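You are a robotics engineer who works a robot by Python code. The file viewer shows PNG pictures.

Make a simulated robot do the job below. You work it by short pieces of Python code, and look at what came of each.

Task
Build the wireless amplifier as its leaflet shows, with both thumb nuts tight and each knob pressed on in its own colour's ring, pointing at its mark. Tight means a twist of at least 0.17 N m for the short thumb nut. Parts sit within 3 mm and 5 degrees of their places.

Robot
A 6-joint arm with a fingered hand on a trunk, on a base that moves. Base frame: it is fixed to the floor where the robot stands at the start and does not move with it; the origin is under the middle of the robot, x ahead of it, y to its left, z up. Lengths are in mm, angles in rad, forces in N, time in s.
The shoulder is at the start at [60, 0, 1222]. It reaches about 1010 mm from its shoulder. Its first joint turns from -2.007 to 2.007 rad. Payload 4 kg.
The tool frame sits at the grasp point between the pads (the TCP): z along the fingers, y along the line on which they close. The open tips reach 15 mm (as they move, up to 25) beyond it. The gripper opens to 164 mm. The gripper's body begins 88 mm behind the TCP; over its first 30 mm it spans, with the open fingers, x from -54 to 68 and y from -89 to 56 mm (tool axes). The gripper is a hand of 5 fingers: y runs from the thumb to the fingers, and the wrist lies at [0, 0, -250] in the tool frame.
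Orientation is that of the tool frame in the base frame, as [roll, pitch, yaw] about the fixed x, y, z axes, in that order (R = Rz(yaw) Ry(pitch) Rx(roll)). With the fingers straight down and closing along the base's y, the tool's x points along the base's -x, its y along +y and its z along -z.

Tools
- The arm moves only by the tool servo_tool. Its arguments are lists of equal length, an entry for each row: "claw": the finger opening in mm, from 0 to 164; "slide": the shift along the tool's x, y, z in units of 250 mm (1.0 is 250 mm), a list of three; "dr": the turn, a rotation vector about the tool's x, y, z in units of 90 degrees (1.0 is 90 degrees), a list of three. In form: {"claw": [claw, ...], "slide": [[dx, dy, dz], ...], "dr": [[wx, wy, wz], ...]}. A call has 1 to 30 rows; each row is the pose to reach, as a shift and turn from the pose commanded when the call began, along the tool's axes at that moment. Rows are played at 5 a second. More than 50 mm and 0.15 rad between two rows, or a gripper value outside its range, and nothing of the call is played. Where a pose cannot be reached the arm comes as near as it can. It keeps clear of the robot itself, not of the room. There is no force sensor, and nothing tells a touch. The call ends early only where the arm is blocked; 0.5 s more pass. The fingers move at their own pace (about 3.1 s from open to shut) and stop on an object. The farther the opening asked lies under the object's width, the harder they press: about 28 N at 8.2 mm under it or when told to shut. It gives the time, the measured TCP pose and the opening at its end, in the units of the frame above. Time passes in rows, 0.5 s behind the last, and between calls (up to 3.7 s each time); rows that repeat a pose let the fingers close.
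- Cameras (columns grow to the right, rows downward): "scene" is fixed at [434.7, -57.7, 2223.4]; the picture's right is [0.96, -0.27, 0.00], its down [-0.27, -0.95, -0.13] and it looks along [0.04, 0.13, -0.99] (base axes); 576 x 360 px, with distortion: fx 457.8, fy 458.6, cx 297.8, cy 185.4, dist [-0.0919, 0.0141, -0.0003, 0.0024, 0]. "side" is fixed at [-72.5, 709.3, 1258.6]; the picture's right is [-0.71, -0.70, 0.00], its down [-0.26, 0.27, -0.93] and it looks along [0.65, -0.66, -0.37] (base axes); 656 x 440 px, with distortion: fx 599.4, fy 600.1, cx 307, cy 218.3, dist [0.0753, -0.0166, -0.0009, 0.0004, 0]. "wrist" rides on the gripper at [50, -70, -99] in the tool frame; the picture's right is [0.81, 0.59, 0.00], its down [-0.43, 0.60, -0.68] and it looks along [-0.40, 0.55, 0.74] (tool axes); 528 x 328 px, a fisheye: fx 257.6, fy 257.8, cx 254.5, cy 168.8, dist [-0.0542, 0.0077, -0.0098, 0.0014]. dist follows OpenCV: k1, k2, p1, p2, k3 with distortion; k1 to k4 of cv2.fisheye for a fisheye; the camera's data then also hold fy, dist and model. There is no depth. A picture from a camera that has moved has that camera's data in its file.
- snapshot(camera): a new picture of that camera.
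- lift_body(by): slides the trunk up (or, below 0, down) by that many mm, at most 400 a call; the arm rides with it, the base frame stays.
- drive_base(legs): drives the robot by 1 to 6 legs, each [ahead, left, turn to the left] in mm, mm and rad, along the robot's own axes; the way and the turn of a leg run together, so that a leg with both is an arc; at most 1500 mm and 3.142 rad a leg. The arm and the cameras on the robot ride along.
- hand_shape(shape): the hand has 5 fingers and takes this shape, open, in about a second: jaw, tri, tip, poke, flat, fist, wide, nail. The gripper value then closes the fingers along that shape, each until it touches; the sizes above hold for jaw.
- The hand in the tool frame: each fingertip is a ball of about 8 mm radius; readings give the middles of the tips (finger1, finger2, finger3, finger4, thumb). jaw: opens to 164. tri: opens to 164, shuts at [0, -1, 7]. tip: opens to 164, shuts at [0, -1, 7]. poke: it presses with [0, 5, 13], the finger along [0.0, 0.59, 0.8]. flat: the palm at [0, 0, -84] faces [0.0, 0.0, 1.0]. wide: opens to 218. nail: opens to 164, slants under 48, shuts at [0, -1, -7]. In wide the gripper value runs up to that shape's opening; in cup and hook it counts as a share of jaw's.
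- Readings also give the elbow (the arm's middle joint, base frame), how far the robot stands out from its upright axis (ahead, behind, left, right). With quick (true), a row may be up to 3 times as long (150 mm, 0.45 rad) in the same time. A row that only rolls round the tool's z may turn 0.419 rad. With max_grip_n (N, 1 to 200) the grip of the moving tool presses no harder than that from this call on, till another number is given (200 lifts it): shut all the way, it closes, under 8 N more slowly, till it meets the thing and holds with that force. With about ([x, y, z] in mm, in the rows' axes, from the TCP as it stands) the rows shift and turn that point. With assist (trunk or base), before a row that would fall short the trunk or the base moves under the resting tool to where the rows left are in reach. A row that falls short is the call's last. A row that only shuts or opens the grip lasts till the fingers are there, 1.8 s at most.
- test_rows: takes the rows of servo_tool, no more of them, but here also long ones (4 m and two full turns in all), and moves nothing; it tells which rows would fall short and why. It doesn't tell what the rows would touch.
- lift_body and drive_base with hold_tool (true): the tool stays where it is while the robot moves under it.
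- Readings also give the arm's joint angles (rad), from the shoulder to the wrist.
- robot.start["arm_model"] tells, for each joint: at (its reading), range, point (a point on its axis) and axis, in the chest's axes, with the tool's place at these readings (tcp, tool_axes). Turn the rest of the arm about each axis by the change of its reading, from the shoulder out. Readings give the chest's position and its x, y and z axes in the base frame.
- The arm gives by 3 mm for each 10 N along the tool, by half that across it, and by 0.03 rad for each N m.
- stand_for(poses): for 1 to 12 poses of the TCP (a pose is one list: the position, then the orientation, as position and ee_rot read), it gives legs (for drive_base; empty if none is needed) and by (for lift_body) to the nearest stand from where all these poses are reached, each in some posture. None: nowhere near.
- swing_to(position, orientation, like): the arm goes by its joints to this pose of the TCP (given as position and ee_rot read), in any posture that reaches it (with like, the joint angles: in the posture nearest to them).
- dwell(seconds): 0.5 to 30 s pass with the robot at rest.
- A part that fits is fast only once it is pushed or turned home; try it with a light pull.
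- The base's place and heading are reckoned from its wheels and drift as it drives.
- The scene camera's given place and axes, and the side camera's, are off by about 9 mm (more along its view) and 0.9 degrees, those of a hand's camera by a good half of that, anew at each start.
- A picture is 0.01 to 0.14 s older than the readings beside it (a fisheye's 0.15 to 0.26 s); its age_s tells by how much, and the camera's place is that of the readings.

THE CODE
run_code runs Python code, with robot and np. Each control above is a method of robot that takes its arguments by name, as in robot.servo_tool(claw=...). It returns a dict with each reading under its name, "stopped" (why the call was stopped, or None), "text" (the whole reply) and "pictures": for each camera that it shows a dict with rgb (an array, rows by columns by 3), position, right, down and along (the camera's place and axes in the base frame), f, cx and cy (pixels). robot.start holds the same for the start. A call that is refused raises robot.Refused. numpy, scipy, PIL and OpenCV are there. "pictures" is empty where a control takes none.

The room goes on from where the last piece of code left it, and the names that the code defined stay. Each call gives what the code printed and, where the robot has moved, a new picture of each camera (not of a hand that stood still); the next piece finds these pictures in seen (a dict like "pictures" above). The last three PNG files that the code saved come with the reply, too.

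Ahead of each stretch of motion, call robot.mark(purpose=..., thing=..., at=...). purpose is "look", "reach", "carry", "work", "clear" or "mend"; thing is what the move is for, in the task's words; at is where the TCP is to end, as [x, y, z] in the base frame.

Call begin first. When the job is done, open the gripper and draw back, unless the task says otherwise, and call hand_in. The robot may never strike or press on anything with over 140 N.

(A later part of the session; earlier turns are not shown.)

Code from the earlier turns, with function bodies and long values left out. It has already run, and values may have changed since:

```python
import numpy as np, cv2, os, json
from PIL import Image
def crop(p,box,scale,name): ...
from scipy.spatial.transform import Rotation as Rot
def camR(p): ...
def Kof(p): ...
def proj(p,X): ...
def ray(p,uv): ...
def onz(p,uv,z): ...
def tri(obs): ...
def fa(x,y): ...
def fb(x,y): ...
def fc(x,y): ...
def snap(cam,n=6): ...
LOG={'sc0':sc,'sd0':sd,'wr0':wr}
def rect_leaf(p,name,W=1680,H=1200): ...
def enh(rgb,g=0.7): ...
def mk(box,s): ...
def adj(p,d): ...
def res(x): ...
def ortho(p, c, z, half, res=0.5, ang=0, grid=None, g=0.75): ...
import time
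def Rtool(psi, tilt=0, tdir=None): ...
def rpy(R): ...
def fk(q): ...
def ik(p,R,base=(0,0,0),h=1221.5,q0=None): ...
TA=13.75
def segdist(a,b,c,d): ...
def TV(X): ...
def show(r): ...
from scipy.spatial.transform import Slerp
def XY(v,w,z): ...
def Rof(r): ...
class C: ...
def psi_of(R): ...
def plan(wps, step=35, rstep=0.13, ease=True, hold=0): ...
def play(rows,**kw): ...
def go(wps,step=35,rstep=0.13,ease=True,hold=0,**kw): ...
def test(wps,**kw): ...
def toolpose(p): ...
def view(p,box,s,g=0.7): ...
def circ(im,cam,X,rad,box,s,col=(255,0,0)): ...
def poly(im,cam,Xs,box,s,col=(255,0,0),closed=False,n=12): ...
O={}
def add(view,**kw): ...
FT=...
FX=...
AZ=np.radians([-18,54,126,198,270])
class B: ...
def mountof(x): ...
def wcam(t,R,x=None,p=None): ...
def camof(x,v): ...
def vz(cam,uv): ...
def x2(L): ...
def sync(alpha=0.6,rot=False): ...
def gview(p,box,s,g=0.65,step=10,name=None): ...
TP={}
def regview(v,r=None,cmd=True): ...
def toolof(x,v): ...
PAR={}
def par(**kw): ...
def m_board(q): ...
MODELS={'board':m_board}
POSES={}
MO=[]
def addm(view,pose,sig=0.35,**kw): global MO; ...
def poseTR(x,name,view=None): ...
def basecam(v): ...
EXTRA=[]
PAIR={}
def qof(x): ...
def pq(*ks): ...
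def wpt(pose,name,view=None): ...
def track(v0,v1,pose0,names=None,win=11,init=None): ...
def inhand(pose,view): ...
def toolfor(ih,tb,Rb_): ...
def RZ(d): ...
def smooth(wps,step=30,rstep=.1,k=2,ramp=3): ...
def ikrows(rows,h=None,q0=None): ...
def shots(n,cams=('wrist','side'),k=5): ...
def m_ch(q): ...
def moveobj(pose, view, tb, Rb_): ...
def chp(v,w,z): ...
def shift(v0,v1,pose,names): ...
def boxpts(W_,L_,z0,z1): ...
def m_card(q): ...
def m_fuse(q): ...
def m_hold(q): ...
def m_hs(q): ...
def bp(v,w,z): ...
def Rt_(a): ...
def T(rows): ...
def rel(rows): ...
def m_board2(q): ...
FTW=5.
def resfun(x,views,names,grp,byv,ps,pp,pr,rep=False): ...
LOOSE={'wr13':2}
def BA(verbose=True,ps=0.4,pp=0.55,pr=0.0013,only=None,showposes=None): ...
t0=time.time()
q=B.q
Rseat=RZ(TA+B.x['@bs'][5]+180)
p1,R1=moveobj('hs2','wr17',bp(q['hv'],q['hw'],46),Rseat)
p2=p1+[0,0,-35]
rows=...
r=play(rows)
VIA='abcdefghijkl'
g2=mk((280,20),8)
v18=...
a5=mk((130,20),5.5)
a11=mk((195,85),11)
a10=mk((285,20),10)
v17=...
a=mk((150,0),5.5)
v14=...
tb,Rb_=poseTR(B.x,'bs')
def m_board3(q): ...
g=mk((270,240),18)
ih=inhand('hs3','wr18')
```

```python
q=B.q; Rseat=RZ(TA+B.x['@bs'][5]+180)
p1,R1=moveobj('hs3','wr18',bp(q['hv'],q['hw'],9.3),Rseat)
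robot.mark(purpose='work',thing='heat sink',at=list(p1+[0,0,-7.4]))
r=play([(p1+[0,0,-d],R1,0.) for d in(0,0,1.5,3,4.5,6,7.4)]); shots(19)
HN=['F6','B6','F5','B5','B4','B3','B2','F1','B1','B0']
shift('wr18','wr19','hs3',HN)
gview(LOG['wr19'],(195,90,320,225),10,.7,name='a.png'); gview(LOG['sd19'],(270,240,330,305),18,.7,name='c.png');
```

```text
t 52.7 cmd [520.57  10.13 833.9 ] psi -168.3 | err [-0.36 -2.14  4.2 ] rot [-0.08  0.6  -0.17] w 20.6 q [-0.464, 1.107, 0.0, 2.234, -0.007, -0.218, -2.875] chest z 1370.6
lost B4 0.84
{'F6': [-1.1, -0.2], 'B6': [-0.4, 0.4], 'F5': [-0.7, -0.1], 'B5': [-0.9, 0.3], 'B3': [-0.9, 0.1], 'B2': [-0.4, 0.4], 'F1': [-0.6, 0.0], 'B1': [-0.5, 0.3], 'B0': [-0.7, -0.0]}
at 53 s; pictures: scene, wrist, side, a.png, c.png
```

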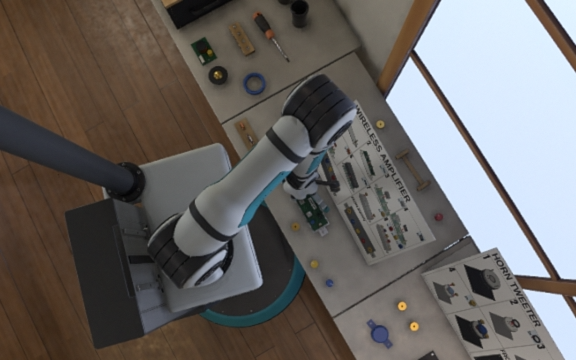

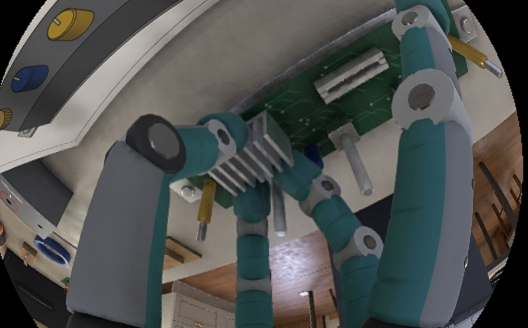

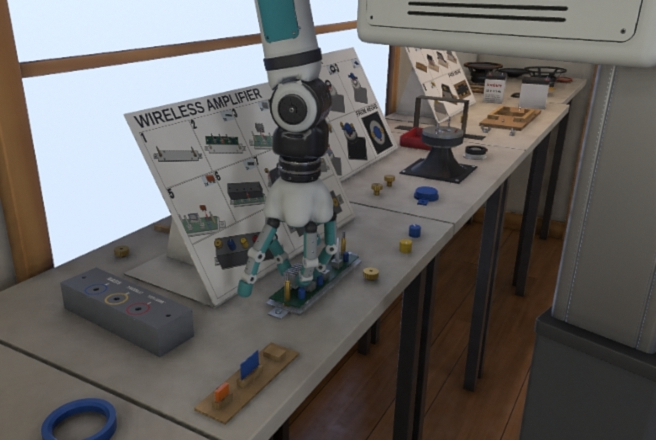

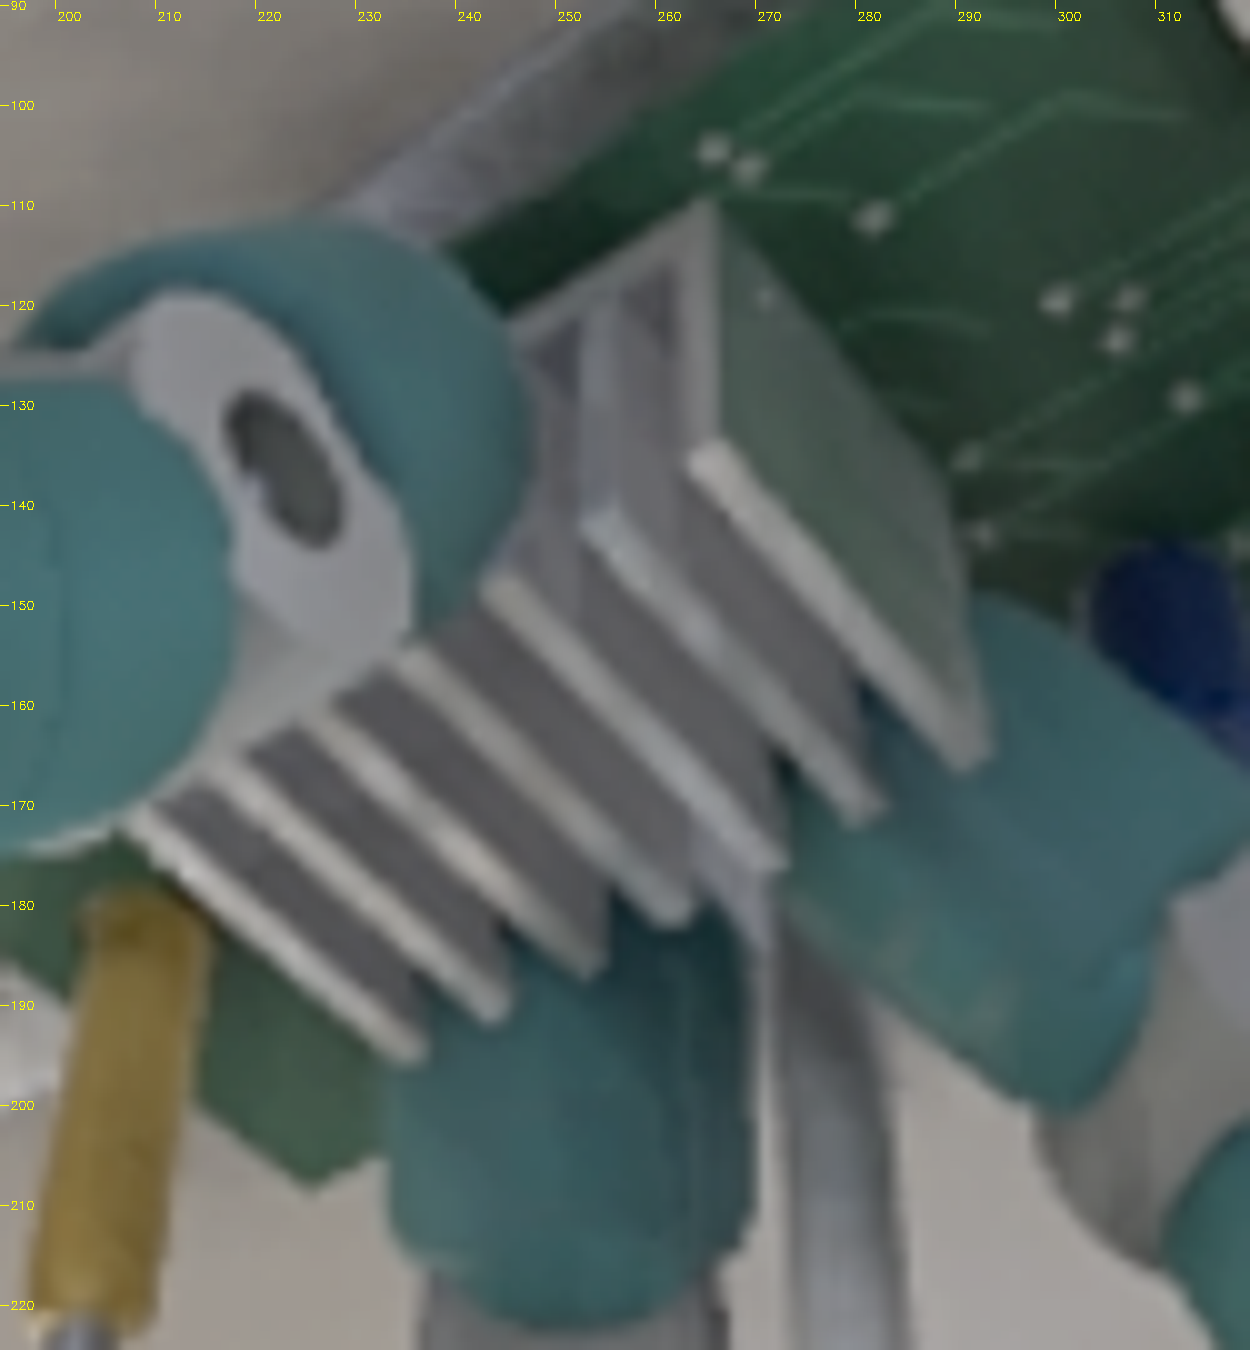

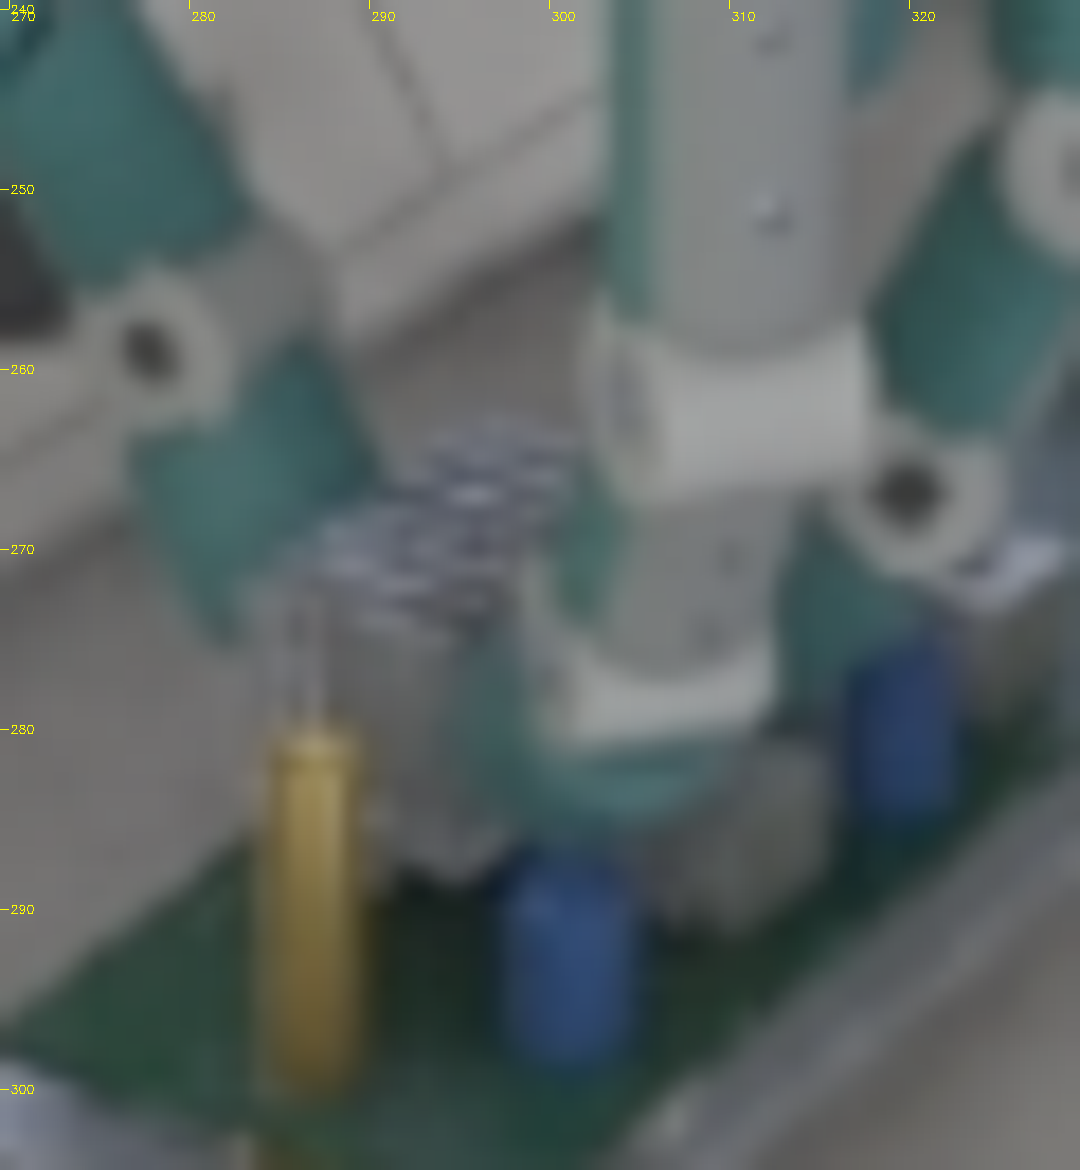

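```python
def refit(v0,v1,old,new,model_names,board_names,prior,loose=4,init_shift=None):
    LOOSE[v1]=loose
    if new:
        POSES[new]=dict(model=POSES[old]['model'],prior=list(prior),sig=[10,10,10,10,10,10])
        addm(v1,new,**track(v0,v1,old,model_names))
    cam=wcam(*TP[v1]); init={k:proj(cam,wpt('bs',k))[0] for k in board_names}
    addm(v1,'bs',sig=.3,**track(v0,v1,'bs',board_names,init=init,win=7))
BN=['va','vb','vc','vd','vf','vg','vh','vj','vk','vl','FL','kBL','kBR','kFR','kFL','p2BL','p2BR','sh2']
refit('wr18','wr19','hs3','hs4',HN,BN,[523,10,815,0,0,180])
g=mk((195,90),10); addm('wr19','hs4',bFL=g(712,197))
g=mk((270,240),18); addm('sd19','hs4',sig=.5,bBR=g(462,886))
BA(verbose=['wr19','sd19'],showposes=['bs','hs3','hs4'])
print(TV(wpt('hs4','pinR')),TV(wpt('bs','pinL')),TV(wpt('hs4','pinL')),TV(wpt('bs','pinR')))
print(TV(toolof(B.x,'wr19')[0])); ih=inhand('hs4','wr19'); print(ih[0],Rot.from_matrix(ih[1]).as_euler('xyz',degrees=True))
```

```text
lost B4 0.84
lost sh2 0.73
wr19 hs4 rms 0.28 {} d [0.21 0.45 0.24] [-0.1  -0.08  0.01]
wr19 bs rms 0.26 {'p2BR': [-0.0, 1.1]} d [0.21 0.45 0.24] [-0.1  -0.08  0.01]
sd19 hs4 rms 0.25 {} d [  4.22  -2.99 -12.53] [-0.3   0.29 -0.37]
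mount [-0.72  2.39 10.53] [-0.15  0.45  0.18] +- [0.33 0.34 1.07] [0.07 0.06 0.09]
bs [510.92 -34.12 809.39  -0.05   0.06  -0.13] +- [0.26 0.24 1.08 0.07 0.09 0.11]
hs3 [522.75  10.91 819.11  -0.02   0.07 180.14] +- [0.34 0.33 1.12 0.38 0.43 0.27]
hs4 [523.09   9.51 814.31   0.54  -1.14 179.87] +- [0.4  0.36 1.16 0.45 0.53 0.3 ]
[[522.99  23.55 807.74]] [[523.2   24.21 809.32]] [[522.93  -4.65 808.  ]] [[523.13  -3.99 809.35]]
[[520.79   9.49 837.1 ]]
[-0.02 -1.9  22.83] [-179.27    2.13   87.98]
at 53 s; pictures: none, as the robot has not moved
```

```python
p0=C.p.copy()+XY(0.1,0.6,0)
robot.mark(purpose='work',thing='heat sink',at=list(p0+[0,0,-5]))
r=play([(p0+[0,0,-d],C.R,0.) for d in(0,1.2,2.5,3.8,5)],max_grip_n=26); shots(20); print(r['fingertips'])
refit('wr19','wr20','hs4','hs5',[k for k in HN if k!='B4']+['bFL'],BN,[523,10,813,0,0,180])
BA(verbose=['wr20'],showposes=['bs','hs4','hs5'])
print(TV(wpt('hs5','pinR')),TV(wpt('bs','pinL')),TV(wpt('hs5','pinL')),TV(wpt('bs','pinR')))
print(TV(toolof(B.x,'wr20')[0])); ih=inhand('hs5','wr20'); print(ih[0],Rot.from_matrix(ih[1]).as_euler('xyz',degrees=True))
gview(LOG['wr20'],(195,90,320,225),10,.7,name='a.png'); gview(LOG['sd20'],(270,240,330,305),18,.7,name='c.png');
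```

```text
t 54.0 cmd [520.67  10.73 828.9 ] psi -168.3 | err [-0.28 -0.73  7.3 ] rot [-0.2   0.6  -0.17] w 21.5 q [-0.468, 1.114, 0.0, 2.225, 0.003, -0.216, -2.88] chest z 1369.9
[[100.1, -33.0, 0.1], [8.8, 11.1, 4.7], [-6.8, 13.1, 4.2], [-88.9, -29.0, 5.0], [0.4, -18.9, 7.0]]
lost vl 0.57
wr20 hs5 rms 0.32 {} d [0.58 0.6  1.88] [ 0.01 -0.03  0.02]
wr20 bs rms 0.31 {'p2BR': [-0.1, 1.4]} d [0.58 0.6  1.88] [ 0.01 -0.03  0.02]
mount [-0.72  2.38 10.53] [-0.15  0.44  0.18] +- [0.32 0.33 1.07] [0.07 0.06 0.09]
bs [510.91 -34.15 809.38  -0.06   0.06  -0.14] +- [0.26 0.24 1.07 0.07 0.09 0.11]
hs4 [523.09   9.51 814.31   0.54  -1.08 179.84] +- [0.4  0.36 1.15 0.45 0.52 0.3 ]
hs5 [523.62   9.98 813.43   0.49  -2.37 181.15] +- [0.45 0.39 1.2  0.47 0.54 0.32]
[[523.07  24.01 806.86]] [[523.19  24.19 809.3 ]] [[523.65  -4.18 807.1 ]] [[523.12  -4.01 809.33]]
[[521.28  10.28 835.27]]
[ 0.27 -1.98 21.88] [-179.4     3.38   86.72]
at 54 s; pictures: scene, wrist, side, a.png, c.png
```

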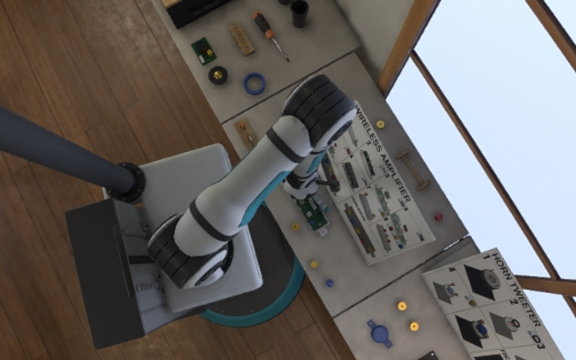

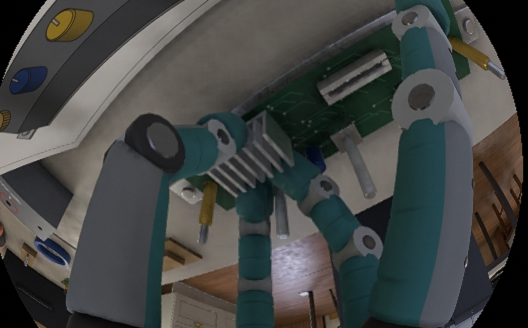

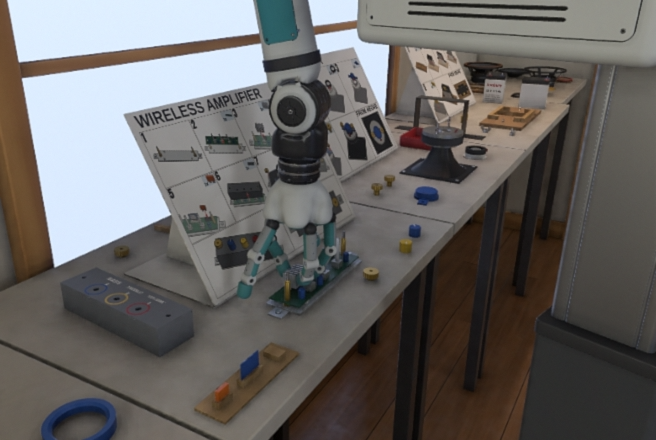

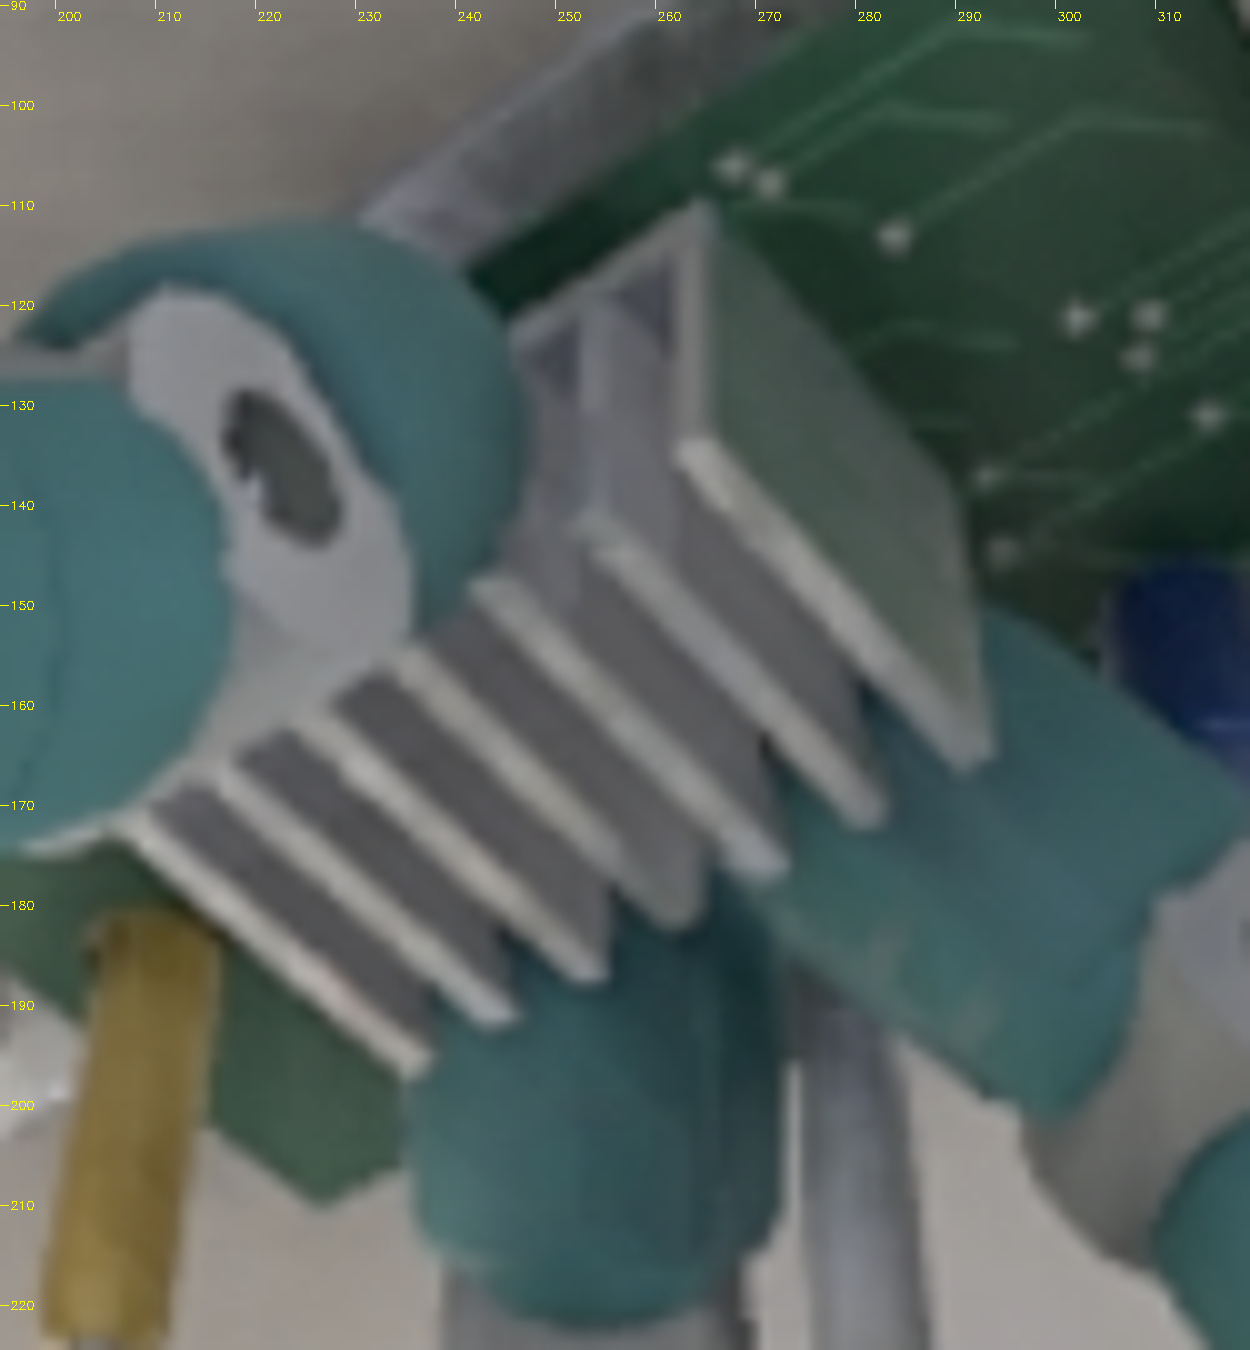

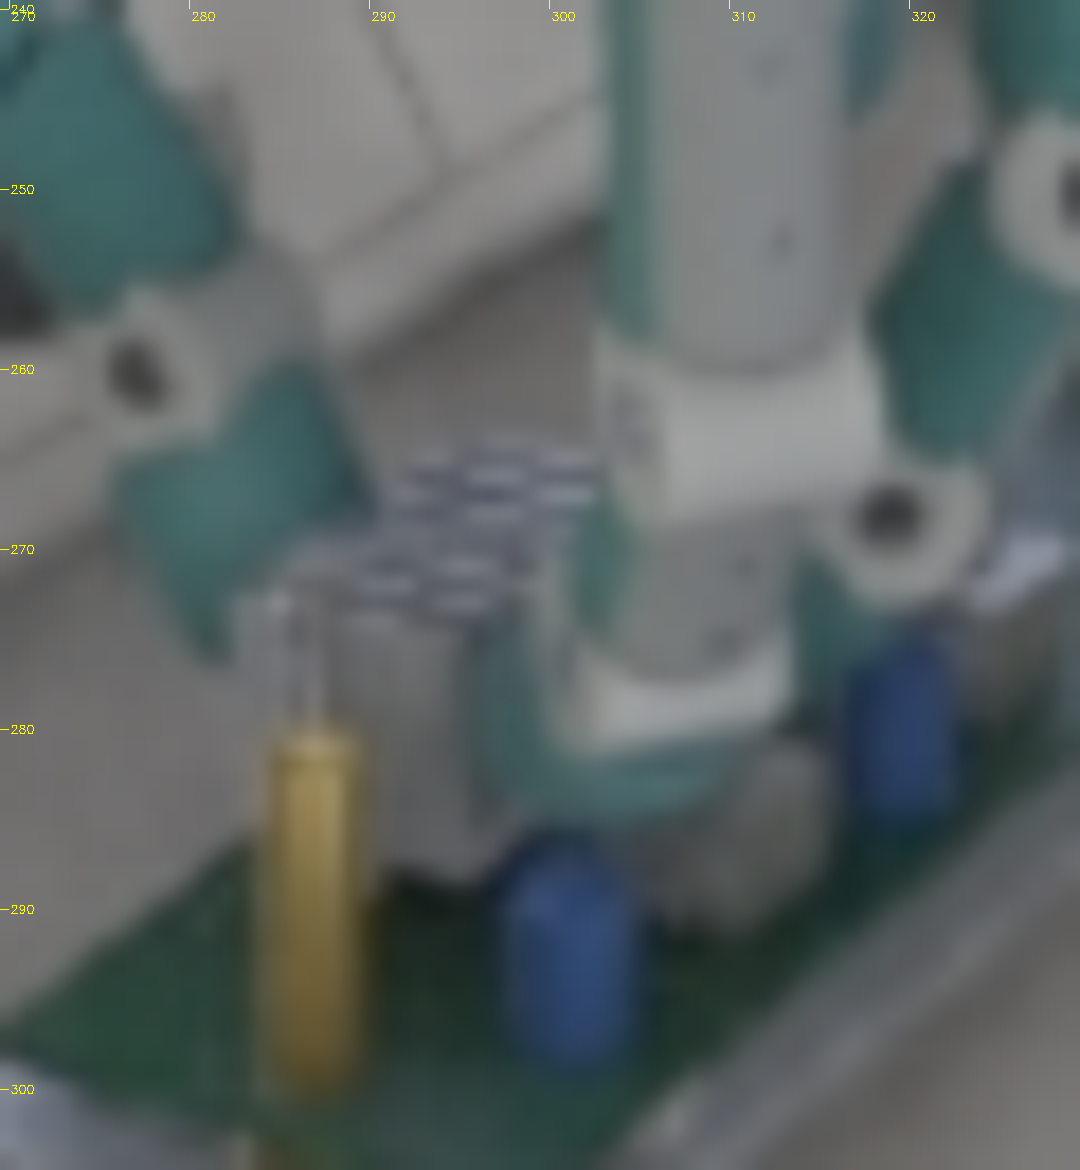

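```python
addm('sd','hs0',pinL=mk((190,315),12)(937,556))
PAR['spin']=(7,5)
BA(verbose=['sd','sd17'],showposes=['hs0','hs2','hs4','hs5','bs']); pq('spin','sH','chh','ph')
def wire(im,cam,pose,W_,L_,z0,z1,box,s,col=(255,0,0),off=(0,0)):
    for z in(z0,z1): poly(im,cam,[wpt(pose,(off[0]+a*W_,off[1]+b*L_,z)) for a,b in((-1,-1),(-1,1),(1,1),(1,-1))],box,s,col,True,3)
    for a,b in((-1,-1),(-1,1),(1,1),(1,-1)): poly(im,cam,[wpt(pose,(off[0]+a*W_,off[1]+b*L_,z)) for z in(z0,z1)],box,s,col,False,3)
box=(252,335,292,370); a=view(LOG['sd0'],box,24,.8); b=a.copy(); q=B.q
wire(b,B.cam['sd'],'hs0',q['sW'],q['sL'],0,q['sH'],box,24); poly(b,B.cam['sd'],[wpt('hs0',(0,q['hp'],0)),wpt('hs0','pinL')],box,24,(0,255,0))
Image.fromarray(np.hstack([a,b])).save('a.png')
box=(275,262,315,297); ims=[]
for k in('sd18','sd19','sd20'): ims.append(view(LOG[k],box,14,.55))
Image.fromarray(np.hstack(ims)).save('b.png')
```

```text
sd hs0 rms 0.30 {'tBR': [-0.7, -0.1]} d [  4.28  -3.   -12.65] [-0.3   0.29 -0.37]
sd cd0 rms 0.15 {} d [  4.28  -3.   -12.65] [-0.3   0.29 -0.37]
sd fu0 rms 0.18 {} d [  4.28  -3.   -12.65] [-0.3   0.29 -0.37]
sd ho0 rms 0.15 {} d [  4.28  -3.   -12.65] [-0.3   0.29 -0.37]
sd17 hs2 rms 0.30 {} d [  4.28  -3.   -12.65] [-0.3   0.29 -0.37]
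sd17 bs rms 0.14 {} d [  4.28  -3.   -12.65] [-0.3   0.29 -0.37]
mount [-0.72  2.39 10.52] [-0.15  0.44  0.18] +- [0.32 0.33 1.07] [0.07 0.06 0.09]
bs [510.91 -34.16 809.39  -0.06   0.06  -0.14] +- [0.26 0.24 1.07 0.07 0.09 0.11]
hs0 [456.54 170.88 809.99  -0.01  -0.69  -1.45] +- [0.45 0.49 1.18 0.25 0.32 0.26]
hs2 [528.23   6.15 857.4    0.45  -1.57 181.23] +- [0.35 0.34 1.11 0.38 0.4  0.26]
hs4 [523.1    9.5  814.34   0.54  -1.09 179.83] +- [0.4  0.36 1.15 0.45 0.52 0.3 ]
hs5 [523.64   9.96 813.46   0.49  -2.37 181.15] +- [0.45 0.39 1.19 0.47 0.54 0.32]
{'spin': (7.31, 0.51), 'sH': (21.73, 0.19), 'chh': (1.56, 0.25), 'ph': (11.0, 0.12)}
at 54 s; pictures: a.png, b.png
```

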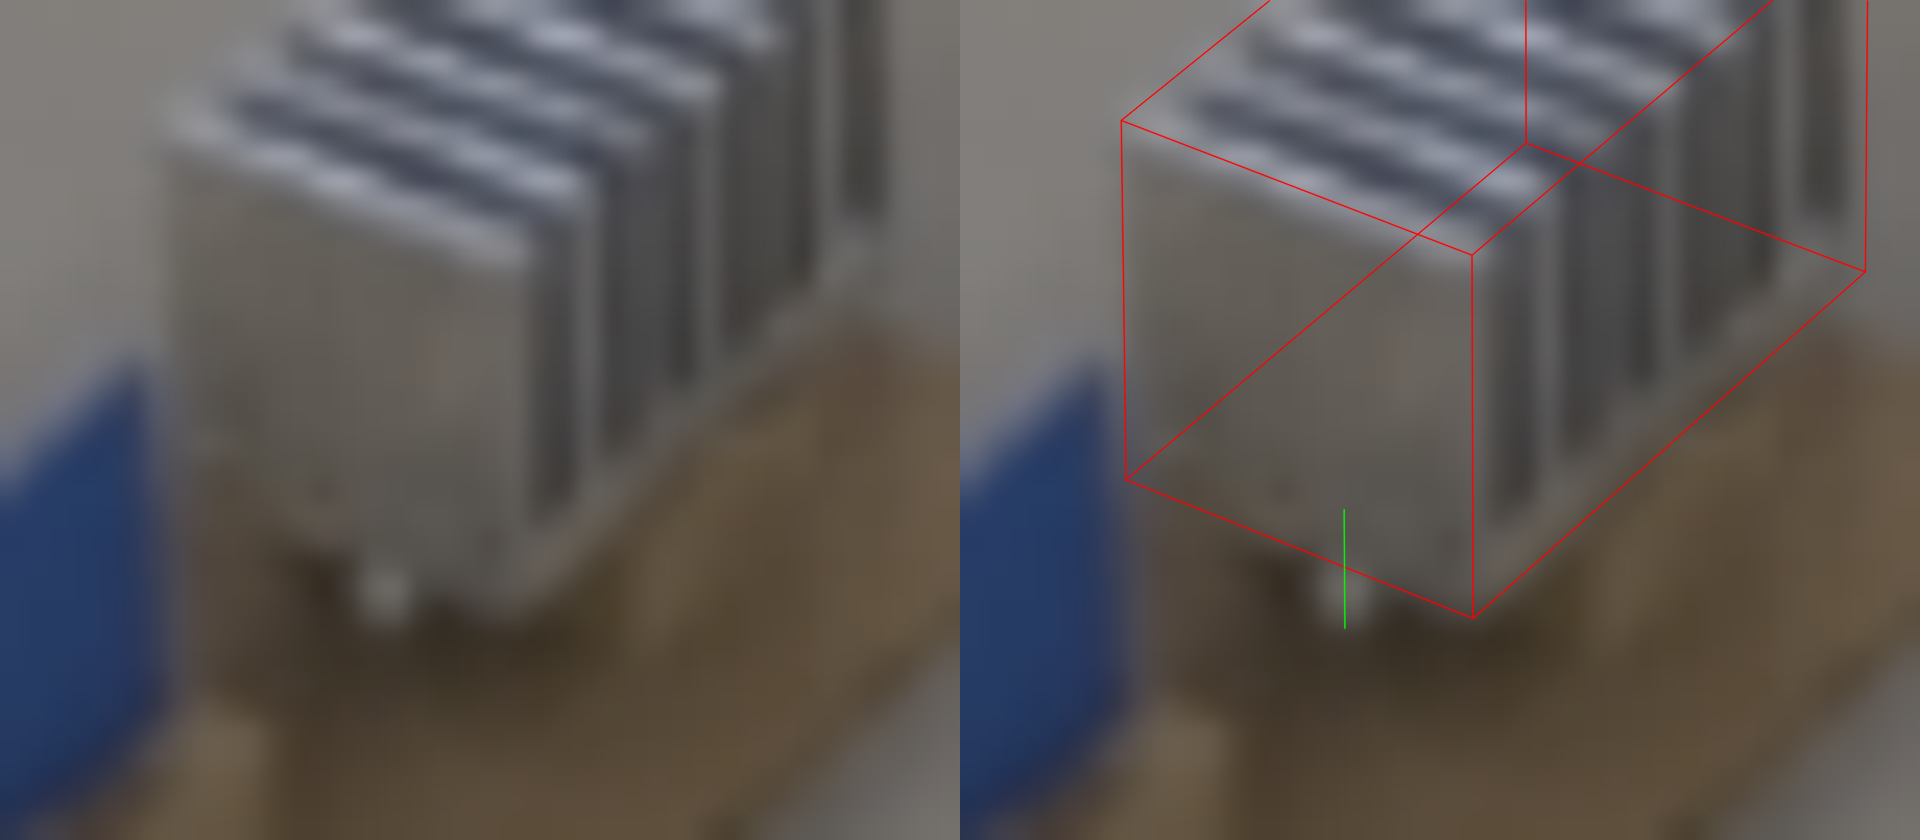

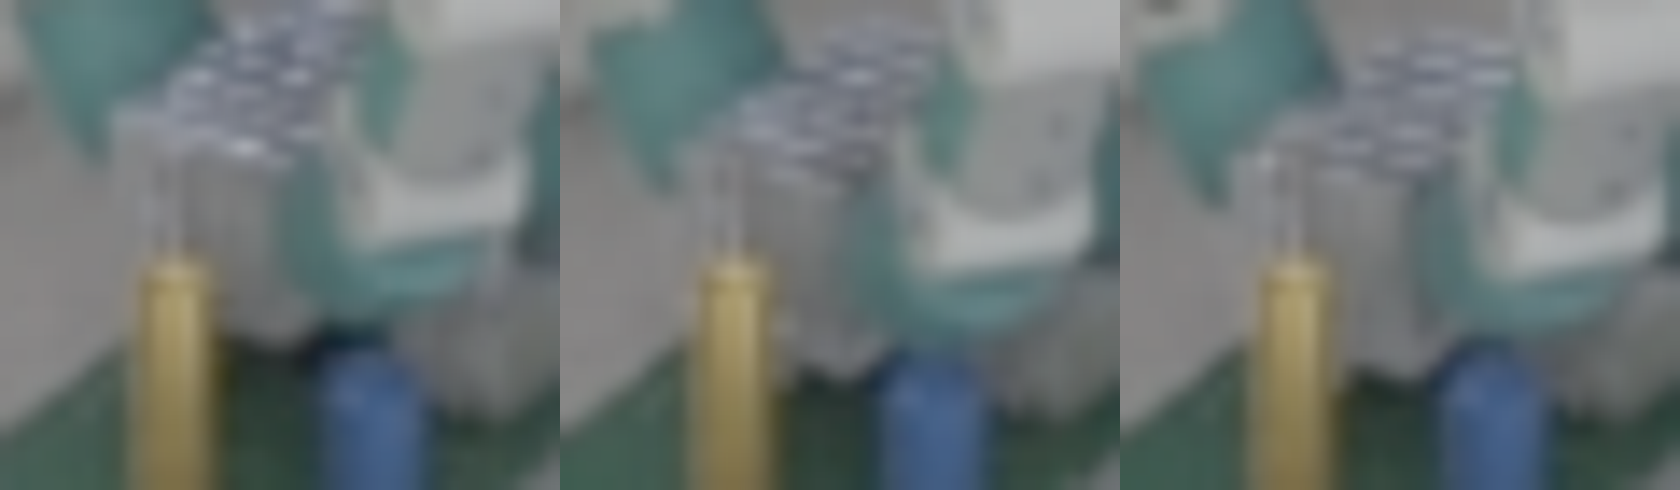

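```python
R1=C.R; pz=lambda z,dv=0,dw=0:XY(TV(p0)[0][0]+dv,TV(p0)[0][1]+dw,z)
robot.mark(purpose='work',thing='heat sink',at=list(pz(857)))
r=play([(pz(833),R1,0.),(pz(836.5),R1,0.),(pz(836.5),R1,31.),(pz(836.5),R1,31.)])
print(r['fingertips'])
r=play([(pz(840),R1,33.),(pz(847),R1,33.),(pz(854,1),R1,30.),(pz(858,1.5),R1,20.),(pz(858,1.5),R1,4.),(pz(858,1.5),R1,4.)]); print(r['fingertips']); shots(21)
gview(LOG['wr21'],(195,70,330,215),9,.7,name='a.png'); gview(LOG['sd21'],(270,235,330,305),18,.7,name='c.png');
```

```text
t 55.7 cmd [520.67  10.73 836.5 ] psi -168.3 | err [ 0.31 -1.7   2.1 ] rot [-0.04  0.14 -0.05] w 32.1 q [-0.466, 1.108, 0.0, 2.238, -0.007, -0.23, -2.873] chest z 1368.3
[[100.1, -33.0, 0.1], [11.4, 16.4, 5.6], [-9.1, 18.6, 4.0], [-88.9, -29.0, 5.0], [-0.1, -23.6, 5.8]]
t 58.5 cmd [522.17  10.73 858.  ] psi -168.3 | err [-0.23 -0.28  1.5 ] rot [-0.04  0.14 -0.05] w 3.7 q [-0.466, 1.04, 0.0, 2.278, -0.009, -0.201, -2.873] chest z 1368.3
[[111.8, -36.6, -8.7], [7.7, 8.6, 7.2], [-6.9, 8.2, 7.3], [-113.3, -36.0, -11.0], [0.6, -9.0, 7.0]]
at 58 s; pictures: scene, wrist, side, a.png, c.png
```

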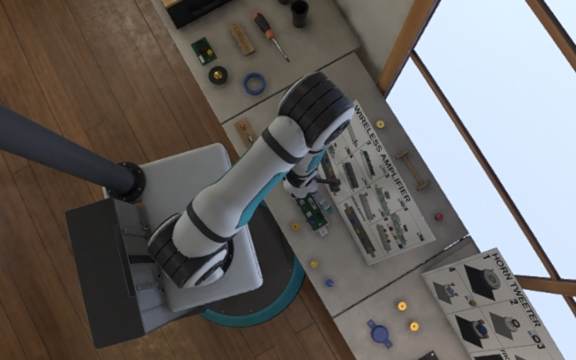

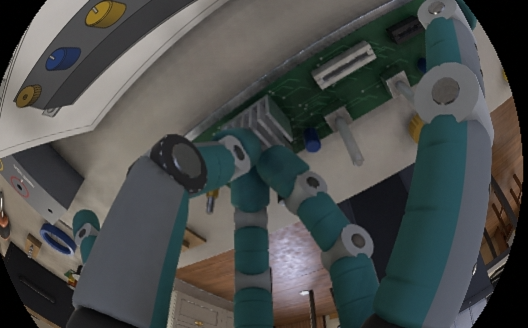

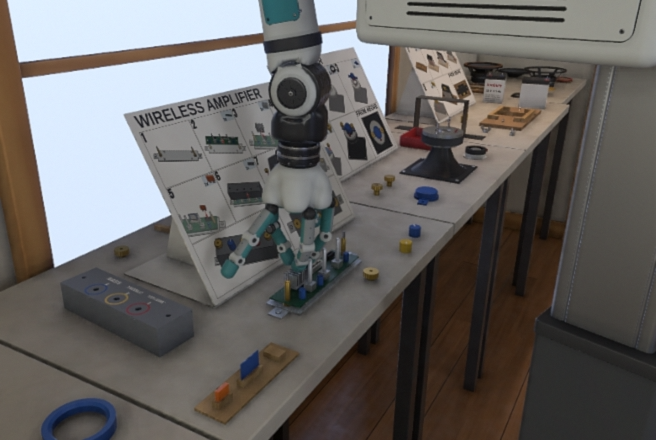

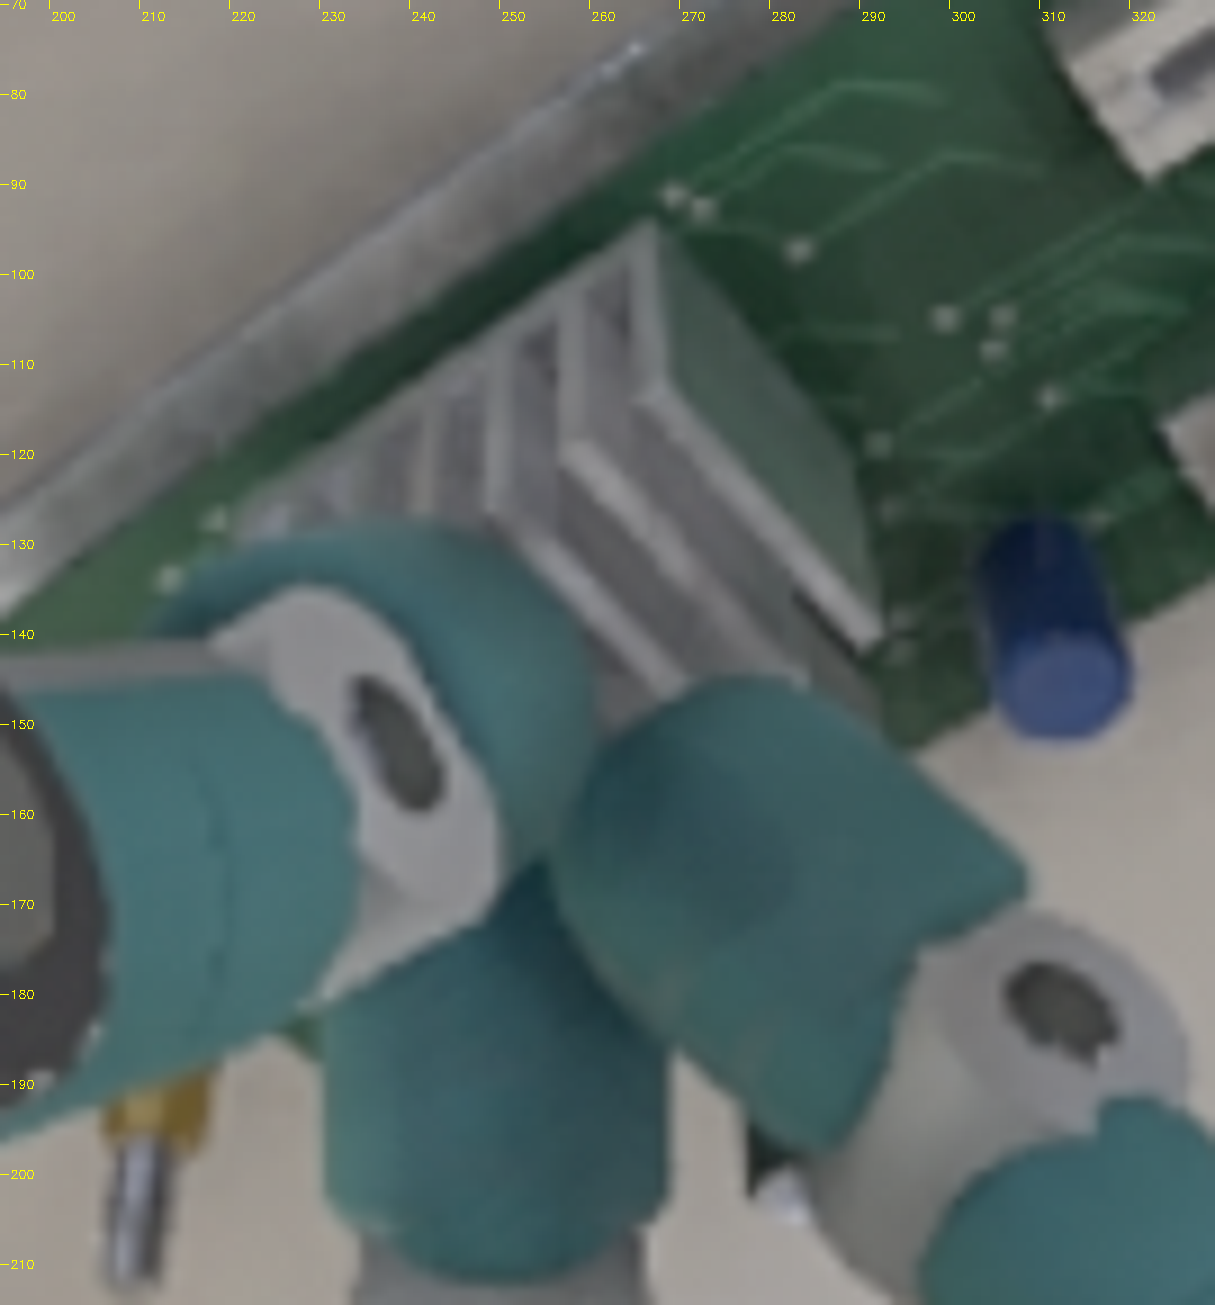

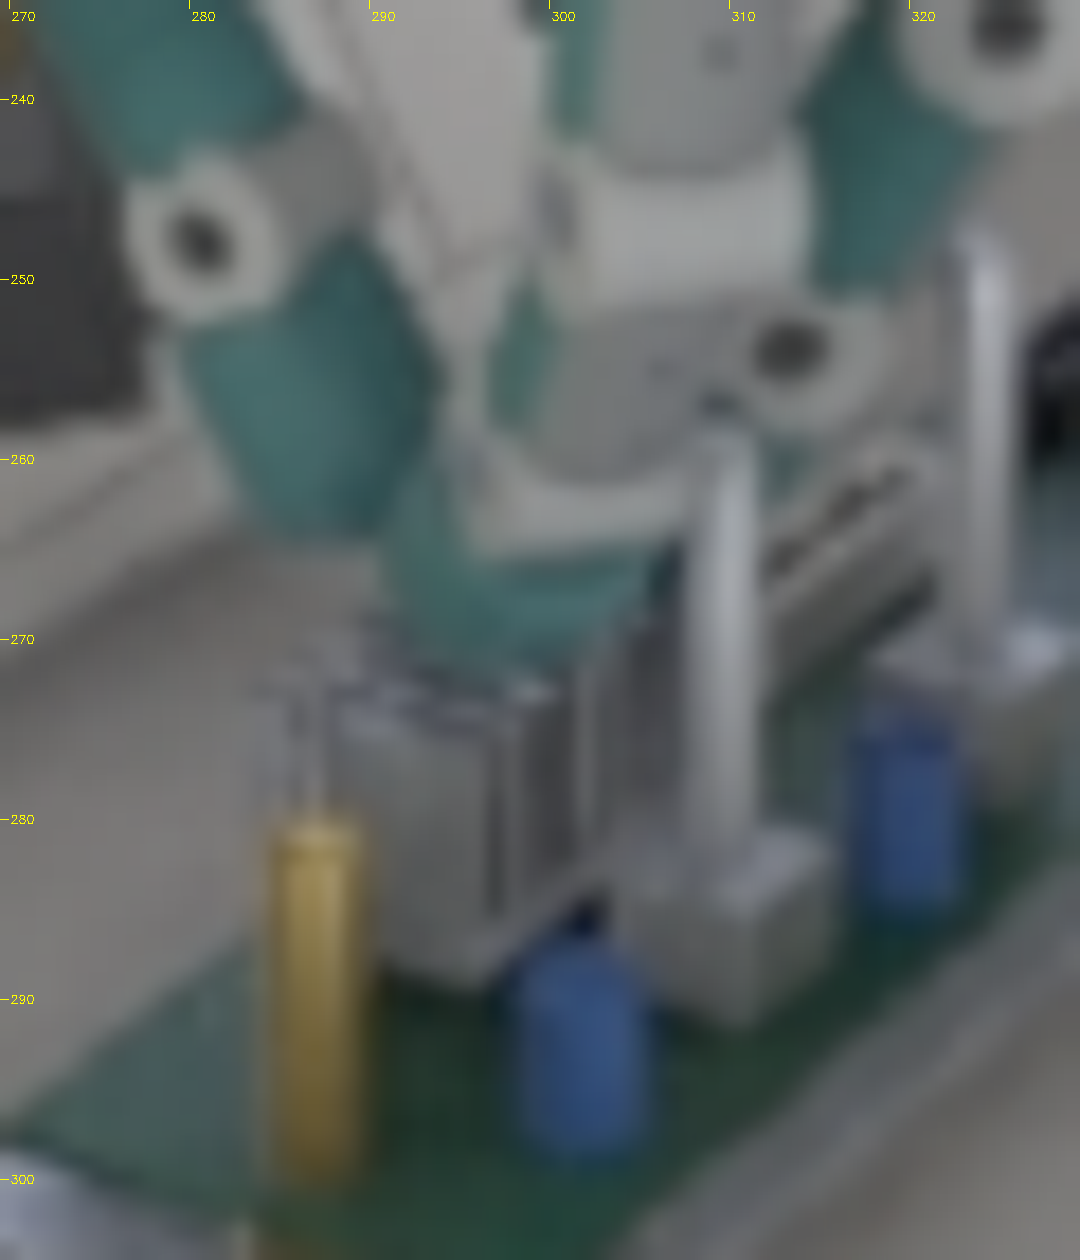

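```python
g=mk((195,70),9)
POSES['hs6']=dict(model='hs',prior=[523,10,813,0,0,180],sig=[10,10,10,10,10,10])
addm('wr21','hs6',F6=g(648,398),B6=g(872,645),F5=g(570,453),F4=g(497,513),bFL=g(657,215))
addm('wr21','bs',sig=.25,va=g(674,194),vb=g(703,209),vc=g(798,250),vd=g(945,318),ve=g(1003,316),vf=g(993,350),vg=g(1049,398),vh=g(879,443),kFL=g(1152,187)); addm('wr21','bs',c2=g(1062,688))
addm('wr21','ch',topL=g(131,1288))
g=mk((270,235),18); addm('sd21','hs6',sig=.4,bBR=g(470,988),tBR=g(480,745))
BA(verbose=['wr21','sd21'],showposes=['bs','hs6']); print(TV(toolof(B.x,'wr21')[0]))
robot.mark(purpose='work',thing='heat sink',at=list(pz(840,1.5)))
r=play([(pz(z,1.5),R1,4.) for z in(854,851,848.5,846,844,842,840)]); print(r['fingertips']); shots(22)
gview(LOG['wr22'],(195,70,330,215),9,.7,name='a.png'); gview(LOG['sd22'],(270,235,330,305),18,.7,name='c.png');
```

```text
wr21 hs6 rms 0.33 {} d [ 0.98  0.34 -0.38] [ 0.04 -0.01  0.06]
wr21 bs rms 0.25 {'kFL': [-0.8, -0.2]} d [ 0.98  0.34 -0.38] [ 0.04 -0.01  0.06]
wr21 ch rms 0.45 {} d [ 0.98  0.34 -0.38] [ 0.04 -0.01  0.06]
sd21 hs6 rms 0.34 {} d [  4.02  -3.16 -12.65] [-0.3   0.29 -0.36]
mount [-0.74  2.25 10.58] [-0.15  0.44  0.17] +- [0.31 0.32 1.06] [0.07 0.06 0.09]
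bs [510.73 -34.19 809.46  -0.07   0.06  -0.12] +- [0.24 0.22 1.06 0.07 0.09 0.11]
hs6 [523.36   9.47 813.68   1.61   0.63 182.08] +- [0.41 0.39 1.13 0.64 0.62 0.5 ]
[[523.21  10.34 858.24]]
t 60.4 cmd [522.17  10.73 840.  ] psi -168.3 | err [-0.35 -0.77 10.2 ] rot [-0.1   0.14 -0.34] w 5.2 q [-0.469, 1.068, 0.0, 2.258, -0.002, -0.208, -2.873] chest z 1370.5
[[111.7, -36.8, -10.3], [6.3, 6.4, 6.2], [-6.7, 6.9, 6.1], [-113.2, -36.3, -11.2], [-0.5, -10.0, 5.9]]
at 60 s; pictures: scene, wrist, side, a.png, c.png
```

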